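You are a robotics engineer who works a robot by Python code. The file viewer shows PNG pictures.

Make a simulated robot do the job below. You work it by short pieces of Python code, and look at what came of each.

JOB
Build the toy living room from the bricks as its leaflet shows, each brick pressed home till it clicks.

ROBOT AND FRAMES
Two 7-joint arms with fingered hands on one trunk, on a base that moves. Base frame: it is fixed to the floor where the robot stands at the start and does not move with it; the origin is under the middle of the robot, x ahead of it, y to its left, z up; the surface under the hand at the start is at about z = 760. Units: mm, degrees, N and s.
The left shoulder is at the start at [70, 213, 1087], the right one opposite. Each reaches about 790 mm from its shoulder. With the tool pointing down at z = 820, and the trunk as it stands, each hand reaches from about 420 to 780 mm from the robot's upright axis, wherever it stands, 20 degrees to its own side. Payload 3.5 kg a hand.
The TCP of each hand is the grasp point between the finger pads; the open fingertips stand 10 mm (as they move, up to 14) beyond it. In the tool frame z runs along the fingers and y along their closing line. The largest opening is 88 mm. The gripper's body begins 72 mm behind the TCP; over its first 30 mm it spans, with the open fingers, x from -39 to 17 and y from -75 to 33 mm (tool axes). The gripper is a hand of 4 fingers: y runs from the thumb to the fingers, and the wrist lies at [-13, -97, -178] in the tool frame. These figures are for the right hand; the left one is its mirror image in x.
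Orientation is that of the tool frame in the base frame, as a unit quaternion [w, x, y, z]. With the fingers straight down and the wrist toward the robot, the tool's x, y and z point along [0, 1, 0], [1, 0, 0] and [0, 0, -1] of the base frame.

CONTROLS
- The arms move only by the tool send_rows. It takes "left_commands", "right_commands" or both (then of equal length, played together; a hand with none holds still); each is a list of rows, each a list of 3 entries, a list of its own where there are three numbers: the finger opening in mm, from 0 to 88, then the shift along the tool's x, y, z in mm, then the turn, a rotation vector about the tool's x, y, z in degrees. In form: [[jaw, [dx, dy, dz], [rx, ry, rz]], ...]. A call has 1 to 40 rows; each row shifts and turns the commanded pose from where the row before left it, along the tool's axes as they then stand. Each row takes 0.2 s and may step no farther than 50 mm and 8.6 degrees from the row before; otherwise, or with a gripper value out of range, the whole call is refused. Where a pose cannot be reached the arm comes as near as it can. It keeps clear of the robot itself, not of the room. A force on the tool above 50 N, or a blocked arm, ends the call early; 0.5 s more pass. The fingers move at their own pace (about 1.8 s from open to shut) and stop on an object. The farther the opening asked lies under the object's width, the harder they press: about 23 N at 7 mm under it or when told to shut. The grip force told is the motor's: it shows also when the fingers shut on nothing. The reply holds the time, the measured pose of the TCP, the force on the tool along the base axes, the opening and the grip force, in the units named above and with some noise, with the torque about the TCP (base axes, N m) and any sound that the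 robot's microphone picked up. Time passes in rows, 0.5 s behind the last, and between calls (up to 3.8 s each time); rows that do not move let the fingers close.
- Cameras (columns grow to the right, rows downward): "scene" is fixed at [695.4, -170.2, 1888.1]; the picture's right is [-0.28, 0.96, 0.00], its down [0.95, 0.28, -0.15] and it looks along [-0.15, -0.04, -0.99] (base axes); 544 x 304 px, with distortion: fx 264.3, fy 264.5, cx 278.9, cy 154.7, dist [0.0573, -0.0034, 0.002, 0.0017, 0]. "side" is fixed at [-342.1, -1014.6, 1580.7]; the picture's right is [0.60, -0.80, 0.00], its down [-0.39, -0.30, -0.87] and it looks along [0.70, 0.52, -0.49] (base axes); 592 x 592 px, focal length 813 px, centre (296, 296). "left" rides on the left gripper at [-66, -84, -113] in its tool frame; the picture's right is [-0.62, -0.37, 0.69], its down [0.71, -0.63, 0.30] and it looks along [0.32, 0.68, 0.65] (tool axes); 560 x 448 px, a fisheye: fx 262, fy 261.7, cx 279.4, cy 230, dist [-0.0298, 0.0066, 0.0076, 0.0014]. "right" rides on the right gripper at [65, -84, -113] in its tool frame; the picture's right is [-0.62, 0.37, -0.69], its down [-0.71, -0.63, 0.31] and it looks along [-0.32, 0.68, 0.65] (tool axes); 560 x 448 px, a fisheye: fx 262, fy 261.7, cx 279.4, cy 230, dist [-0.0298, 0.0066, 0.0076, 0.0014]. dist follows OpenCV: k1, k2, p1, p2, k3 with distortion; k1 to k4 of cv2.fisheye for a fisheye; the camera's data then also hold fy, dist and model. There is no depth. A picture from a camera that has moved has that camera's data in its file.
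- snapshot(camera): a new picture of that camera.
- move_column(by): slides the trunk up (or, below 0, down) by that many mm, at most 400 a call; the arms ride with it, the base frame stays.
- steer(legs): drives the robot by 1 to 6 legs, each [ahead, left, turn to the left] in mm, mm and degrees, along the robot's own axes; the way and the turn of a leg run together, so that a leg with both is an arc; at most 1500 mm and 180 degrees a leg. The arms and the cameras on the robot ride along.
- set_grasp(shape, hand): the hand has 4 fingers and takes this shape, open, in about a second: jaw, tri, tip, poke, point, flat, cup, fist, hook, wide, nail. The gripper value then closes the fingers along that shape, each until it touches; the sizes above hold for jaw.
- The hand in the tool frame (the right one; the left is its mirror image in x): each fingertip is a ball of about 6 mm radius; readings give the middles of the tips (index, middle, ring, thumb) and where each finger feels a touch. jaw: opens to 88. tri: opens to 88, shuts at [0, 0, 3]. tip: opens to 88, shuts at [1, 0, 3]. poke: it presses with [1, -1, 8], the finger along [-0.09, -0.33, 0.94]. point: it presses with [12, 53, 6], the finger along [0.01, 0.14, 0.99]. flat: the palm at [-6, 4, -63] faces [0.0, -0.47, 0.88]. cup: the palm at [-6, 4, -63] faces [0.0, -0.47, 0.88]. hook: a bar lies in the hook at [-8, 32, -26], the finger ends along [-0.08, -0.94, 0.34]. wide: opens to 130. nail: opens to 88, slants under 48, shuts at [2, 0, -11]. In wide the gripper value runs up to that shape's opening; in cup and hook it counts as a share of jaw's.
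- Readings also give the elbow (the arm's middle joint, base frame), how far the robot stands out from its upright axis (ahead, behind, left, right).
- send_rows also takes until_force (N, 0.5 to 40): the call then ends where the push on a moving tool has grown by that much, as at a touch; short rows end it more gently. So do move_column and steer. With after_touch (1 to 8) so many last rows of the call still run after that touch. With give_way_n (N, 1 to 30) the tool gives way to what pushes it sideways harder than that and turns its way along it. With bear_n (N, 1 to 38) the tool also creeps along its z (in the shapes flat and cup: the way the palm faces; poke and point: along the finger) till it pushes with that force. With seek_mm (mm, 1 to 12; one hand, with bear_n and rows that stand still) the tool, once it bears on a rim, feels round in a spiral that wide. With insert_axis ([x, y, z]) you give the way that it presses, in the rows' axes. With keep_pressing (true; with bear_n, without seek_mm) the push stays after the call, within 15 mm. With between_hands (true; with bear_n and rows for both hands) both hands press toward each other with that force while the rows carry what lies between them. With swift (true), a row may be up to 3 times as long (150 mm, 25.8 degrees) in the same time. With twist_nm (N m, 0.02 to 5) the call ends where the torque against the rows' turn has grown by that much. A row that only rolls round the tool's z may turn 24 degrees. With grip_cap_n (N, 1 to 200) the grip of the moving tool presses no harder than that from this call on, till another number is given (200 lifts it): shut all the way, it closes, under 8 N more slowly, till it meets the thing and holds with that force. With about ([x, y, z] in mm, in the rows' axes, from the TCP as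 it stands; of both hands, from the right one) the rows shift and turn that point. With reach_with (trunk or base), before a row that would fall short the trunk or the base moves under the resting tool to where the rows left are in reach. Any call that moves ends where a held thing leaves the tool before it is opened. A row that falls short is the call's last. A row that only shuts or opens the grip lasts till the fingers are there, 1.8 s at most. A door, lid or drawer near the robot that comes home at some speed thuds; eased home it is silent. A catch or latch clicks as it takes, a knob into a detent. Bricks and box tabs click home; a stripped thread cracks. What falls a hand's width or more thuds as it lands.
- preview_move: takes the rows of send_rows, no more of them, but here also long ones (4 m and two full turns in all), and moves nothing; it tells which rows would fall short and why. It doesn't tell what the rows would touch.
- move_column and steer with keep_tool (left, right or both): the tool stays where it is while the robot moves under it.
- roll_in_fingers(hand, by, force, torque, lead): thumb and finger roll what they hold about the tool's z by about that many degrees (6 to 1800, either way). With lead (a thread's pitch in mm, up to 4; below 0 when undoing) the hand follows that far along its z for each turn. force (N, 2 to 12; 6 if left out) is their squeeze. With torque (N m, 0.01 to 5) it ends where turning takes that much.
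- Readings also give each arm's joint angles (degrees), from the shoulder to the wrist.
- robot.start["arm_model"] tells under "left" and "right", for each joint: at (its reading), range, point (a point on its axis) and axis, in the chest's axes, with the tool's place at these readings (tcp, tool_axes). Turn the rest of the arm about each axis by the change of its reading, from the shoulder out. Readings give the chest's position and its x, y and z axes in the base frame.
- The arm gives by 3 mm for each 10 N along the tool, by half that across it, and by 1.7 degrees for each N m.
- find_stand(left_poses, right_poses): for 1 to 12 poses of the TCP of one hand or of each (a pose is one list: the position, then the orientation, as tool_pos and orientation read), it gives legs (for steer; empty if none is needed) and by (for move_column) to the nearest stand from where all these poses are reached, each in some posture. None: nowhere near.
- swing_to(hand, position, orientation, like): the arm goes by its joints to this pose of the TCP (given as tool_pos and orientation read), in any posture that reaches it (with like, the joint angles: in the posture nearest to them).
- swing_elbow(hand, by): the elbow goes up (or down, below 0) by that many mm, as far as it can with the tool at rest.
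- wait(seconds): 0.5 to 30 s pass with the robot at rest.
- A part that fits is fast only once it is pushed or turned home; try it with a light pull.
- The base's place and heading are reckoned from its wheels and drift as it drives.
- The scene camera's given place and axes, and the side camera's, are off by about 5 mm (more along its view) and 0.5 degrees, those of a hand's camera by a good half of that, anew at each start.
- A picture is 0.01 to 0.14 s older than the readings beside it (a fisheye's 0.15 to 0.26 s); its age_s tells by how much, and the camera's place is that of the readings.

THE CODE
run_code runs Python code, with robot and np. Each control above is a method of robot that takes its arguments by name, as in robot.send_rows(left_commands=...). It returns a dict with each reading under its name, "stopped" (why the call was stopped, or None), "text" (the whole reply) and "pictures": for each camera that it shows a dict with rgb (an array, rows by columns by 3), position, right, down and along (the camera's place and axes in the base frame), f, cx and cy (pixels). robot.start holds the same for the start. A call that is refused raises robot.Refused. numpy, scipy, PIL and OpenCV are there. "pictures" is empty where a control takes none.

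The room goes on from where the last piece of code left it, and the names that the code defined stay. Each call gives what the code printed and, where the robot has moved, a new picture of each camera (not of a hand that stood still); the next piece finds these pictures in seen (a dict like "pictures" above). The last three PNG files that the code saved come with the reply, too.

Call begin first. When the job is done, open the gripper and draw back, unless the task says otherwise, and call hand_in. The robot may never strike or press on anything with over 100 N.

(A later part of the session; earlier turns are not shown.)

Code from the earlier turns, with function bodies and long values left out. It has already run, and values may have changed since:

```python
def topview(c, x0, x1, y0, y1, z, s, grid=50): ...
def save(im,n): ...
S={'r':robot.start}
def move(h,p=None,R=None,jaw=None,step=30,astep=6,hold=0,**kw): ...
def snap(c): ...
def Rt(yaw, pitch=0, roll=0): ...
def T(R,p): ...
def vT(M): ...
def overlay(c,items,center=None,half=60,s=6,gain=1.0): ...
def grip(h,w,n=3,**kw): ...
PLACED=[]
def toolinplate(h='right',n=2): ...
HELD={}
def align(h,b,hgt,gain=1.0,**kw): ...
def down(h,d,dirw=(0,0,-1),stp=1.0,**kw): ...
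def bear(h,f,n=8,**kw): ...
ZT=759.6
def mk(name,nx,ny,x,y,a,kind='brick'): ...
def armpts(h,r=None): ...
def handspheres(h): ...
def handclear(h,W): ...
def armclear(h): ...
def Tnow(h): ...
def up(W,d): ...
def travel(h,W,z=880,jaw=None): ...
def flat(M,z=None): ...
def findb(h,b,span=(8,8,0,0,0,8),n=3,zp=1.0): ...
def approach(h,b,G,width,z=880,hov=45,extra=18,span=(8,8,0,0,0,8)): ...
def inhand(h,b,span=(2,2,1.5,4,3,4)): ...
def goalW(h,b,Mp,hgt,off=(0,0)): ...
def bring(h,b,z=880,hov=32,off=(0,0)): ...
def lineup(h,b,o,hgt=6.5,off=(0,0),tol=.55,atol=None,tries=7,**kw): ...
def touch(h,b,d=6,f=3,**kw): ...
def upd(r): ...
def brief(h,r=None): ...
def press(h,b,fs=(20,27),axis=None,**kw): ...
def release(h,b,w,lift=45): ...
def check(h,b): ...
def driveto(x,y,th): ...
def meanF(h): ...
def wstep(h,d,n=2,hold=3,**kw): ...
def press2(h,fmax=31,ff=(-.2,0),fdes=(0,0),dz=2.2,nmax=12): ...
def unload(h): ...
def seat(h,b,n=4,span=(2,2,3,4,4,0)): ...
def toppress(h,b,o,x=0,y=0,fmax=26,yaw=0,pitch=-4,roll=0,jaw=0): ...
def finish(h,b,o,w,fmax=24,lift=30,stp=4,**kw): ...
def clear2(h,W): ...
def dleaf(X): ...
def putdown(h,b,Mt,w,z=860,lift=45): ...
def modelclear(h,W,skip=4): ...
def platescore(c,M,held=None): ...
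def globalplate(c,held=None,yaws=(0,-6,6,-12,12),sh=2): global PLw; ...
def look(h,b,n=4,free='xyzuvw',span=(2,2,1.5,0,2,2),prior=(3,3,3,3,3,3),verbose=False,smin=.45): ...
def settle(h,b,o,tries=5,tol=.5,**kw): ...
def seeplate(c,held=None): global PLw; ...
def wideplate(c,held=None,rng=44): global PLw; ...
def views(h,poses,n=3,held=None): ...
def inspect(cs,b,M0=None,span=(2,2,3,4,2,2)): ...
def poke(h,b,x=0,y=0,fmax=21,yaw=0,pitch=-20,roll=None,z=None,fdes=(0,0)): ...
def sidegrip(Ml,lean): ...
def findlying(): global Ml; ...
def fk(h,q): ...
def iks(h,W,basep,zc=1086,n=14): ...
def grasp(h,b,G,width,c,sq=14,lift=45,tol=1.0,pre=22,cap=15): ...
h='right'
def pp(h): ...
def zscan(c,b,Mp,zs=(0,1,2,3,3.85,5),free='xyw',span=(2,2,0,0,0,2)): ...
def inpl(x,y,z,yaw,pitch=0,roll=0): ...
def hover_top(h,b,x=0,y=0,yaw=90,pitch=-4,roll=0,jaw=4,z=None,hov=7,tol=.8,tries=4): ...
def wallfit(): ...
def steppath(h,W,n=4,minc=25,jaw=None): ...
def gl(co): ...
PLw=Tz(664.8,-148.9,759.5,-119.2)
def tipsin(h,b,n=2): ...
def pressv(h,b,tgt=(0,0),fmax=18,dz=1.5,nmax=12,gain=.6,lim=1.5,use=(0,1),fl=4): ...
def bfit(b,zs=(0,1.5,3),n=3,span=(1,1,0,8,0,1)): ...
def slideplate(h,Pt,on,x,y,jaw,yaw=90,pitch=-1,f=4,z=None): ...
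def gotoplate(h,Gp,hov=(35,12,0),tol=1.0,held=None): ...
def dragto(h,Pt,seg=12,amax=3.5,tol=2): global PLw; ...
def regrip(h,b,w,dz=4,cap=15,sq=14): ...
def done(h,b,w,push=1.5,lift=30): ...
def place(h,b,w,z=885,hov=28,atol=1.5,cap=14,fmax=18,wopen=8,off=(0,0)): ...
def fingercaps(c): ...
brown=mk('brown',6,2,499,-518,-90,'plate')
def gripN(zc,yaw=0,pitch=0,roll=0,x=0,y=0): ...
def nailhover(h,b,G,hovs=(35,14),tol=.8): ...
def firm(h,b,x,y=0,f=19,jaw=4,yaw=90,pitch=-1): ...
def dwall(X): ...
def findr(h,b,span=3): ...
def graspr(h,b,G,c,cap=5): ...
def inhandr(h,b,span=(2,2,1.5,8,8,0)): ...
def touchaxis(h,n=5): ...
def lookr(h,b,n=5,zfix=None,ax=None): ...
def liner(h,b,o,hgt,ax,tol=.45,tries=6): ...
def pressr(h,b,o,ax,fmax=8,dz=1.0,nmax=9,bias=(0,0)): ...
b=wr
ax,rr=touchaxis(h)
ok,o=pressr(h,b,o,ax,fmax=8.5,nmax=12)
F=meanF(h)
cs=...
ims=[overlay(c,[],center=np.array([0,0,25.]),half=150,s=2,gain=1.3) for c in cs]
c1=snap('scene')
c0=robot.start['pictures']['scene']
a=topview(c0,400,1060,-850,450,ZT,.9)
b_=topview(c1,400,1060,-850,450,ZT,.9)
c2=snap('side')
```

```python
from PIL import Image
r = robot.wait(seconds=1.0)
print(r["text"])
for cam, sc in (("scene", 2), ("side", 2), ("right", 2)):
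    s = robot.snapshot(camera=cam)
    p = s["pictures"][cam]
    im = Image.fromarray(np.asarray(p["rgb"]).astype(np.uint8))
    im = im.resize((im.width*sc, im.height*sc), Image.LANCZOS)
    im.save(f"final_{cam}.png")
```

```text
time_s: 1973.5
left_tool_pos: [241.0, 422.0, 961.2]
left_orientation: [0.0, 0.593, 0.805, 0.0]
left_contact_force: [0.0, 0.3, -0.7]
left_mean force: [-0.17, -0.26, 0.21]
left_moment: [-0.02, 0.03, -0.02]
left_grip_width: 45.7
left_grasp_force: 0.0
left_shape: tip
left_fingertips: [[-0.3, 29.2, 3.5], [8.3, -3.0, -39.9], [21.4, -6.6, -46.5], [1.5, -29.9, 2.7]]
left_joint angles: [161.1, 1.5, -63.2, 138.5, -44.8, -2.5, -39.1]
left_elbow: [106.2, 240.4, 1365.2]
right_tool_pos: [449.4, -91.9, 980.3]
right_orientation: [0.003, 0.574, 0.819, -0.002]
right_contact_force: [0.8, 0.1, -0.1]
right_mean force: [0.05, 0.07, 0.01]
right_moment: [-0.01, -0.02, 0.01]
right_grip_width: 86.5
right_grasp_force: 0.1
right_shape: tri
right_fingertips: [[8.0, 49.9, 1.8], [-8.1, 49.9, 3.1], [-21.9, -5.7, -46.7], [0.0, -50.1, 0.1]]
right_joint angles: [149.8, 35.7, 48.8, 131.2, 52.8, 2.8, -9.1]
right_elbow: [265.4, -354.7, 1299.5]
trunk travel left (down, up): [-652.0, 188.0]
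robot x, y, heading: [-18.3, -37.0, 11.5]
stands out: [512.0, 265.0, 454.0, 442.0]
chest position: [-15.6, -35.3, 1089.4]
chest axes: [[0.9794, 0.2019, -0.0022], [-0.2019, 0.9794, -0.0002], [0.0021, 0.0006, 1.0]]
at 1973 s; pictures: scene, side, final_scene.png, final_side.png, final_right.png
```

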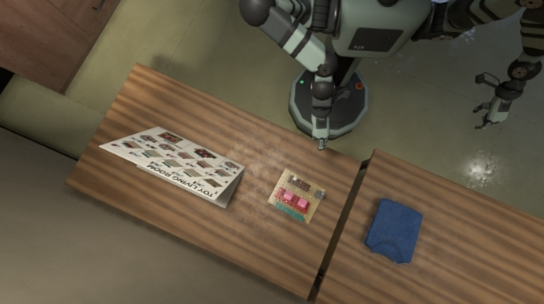

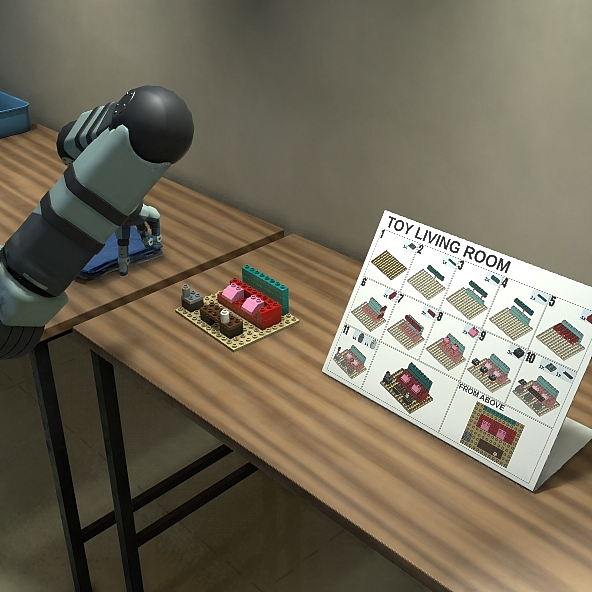

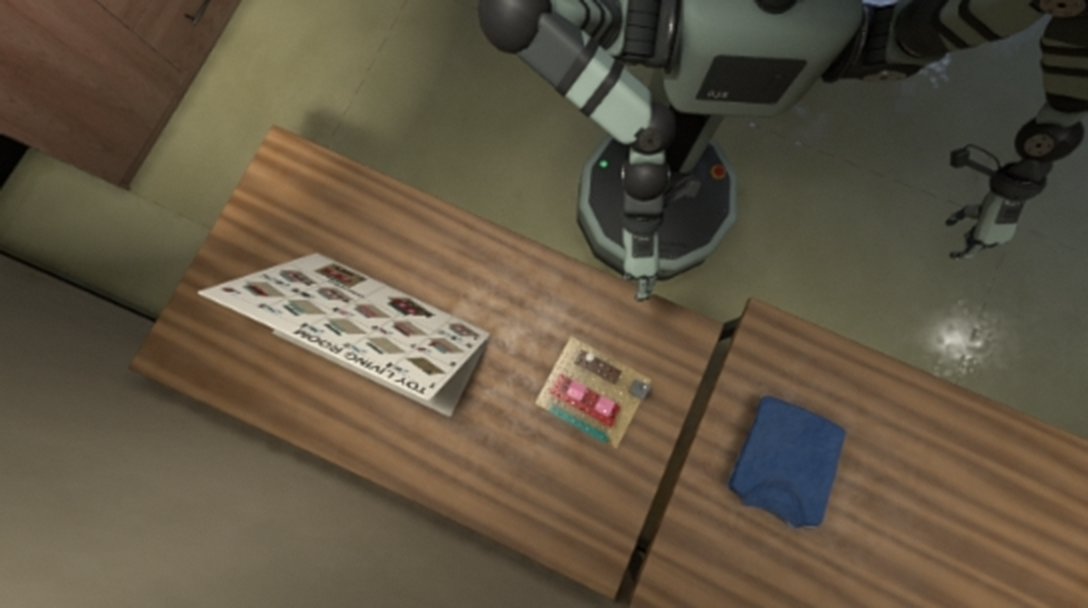

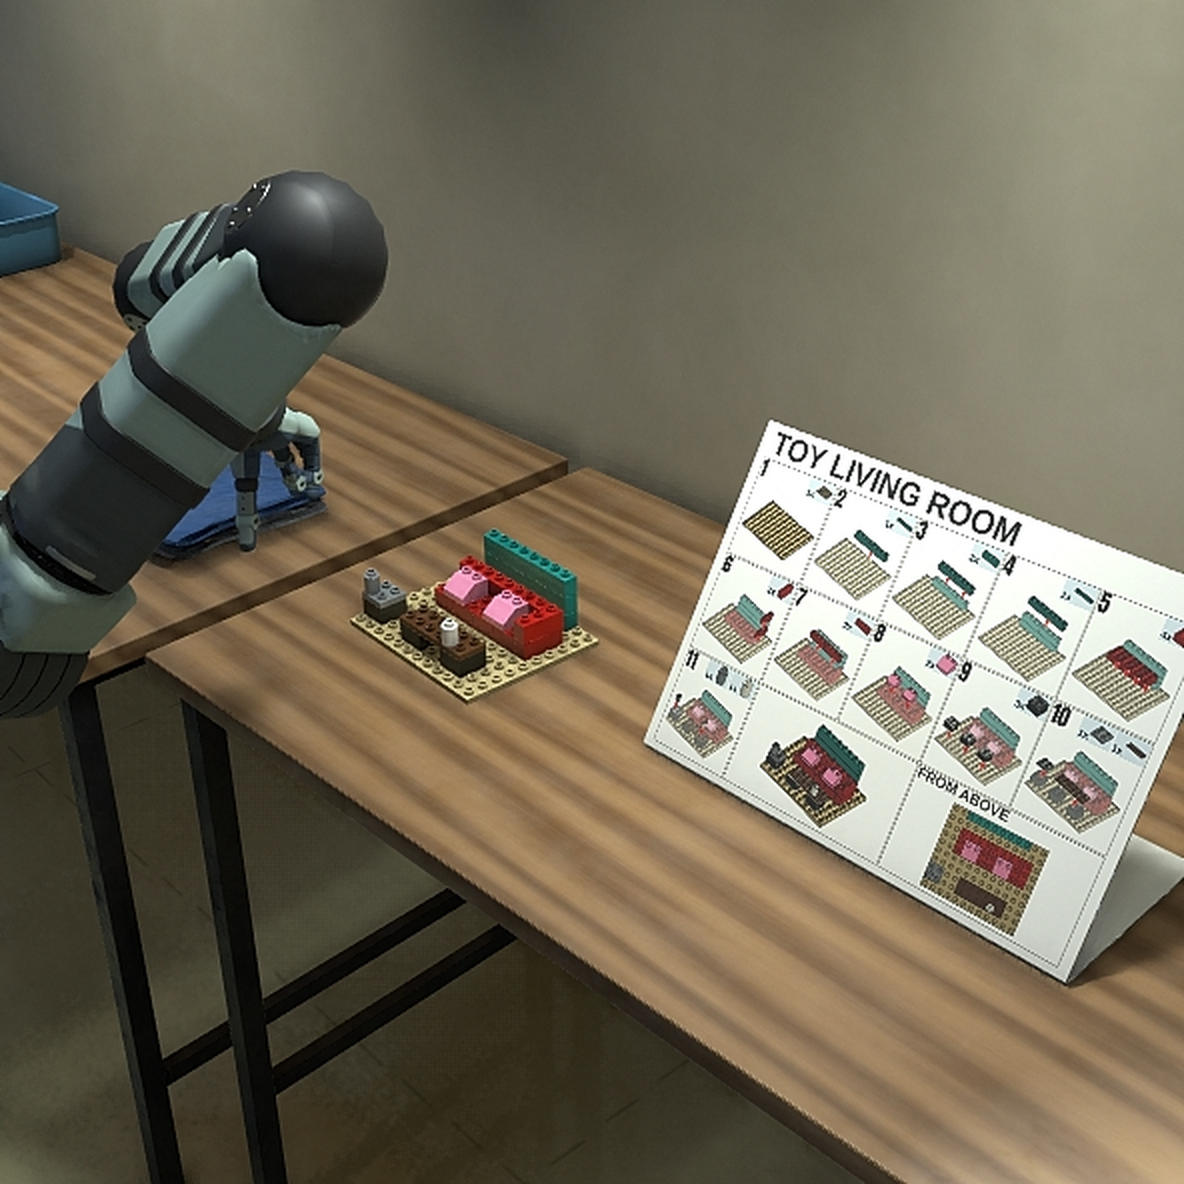

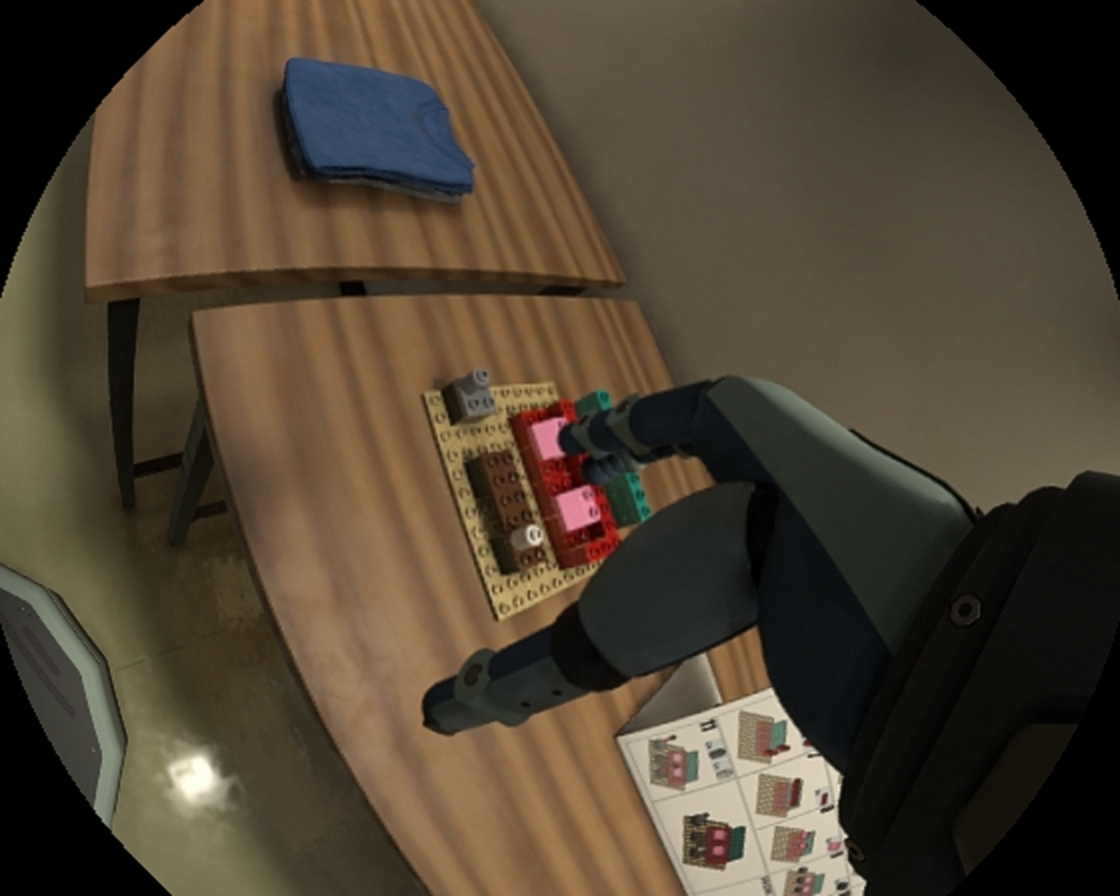

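Request:
hand_in()

```text
Handed in.
```

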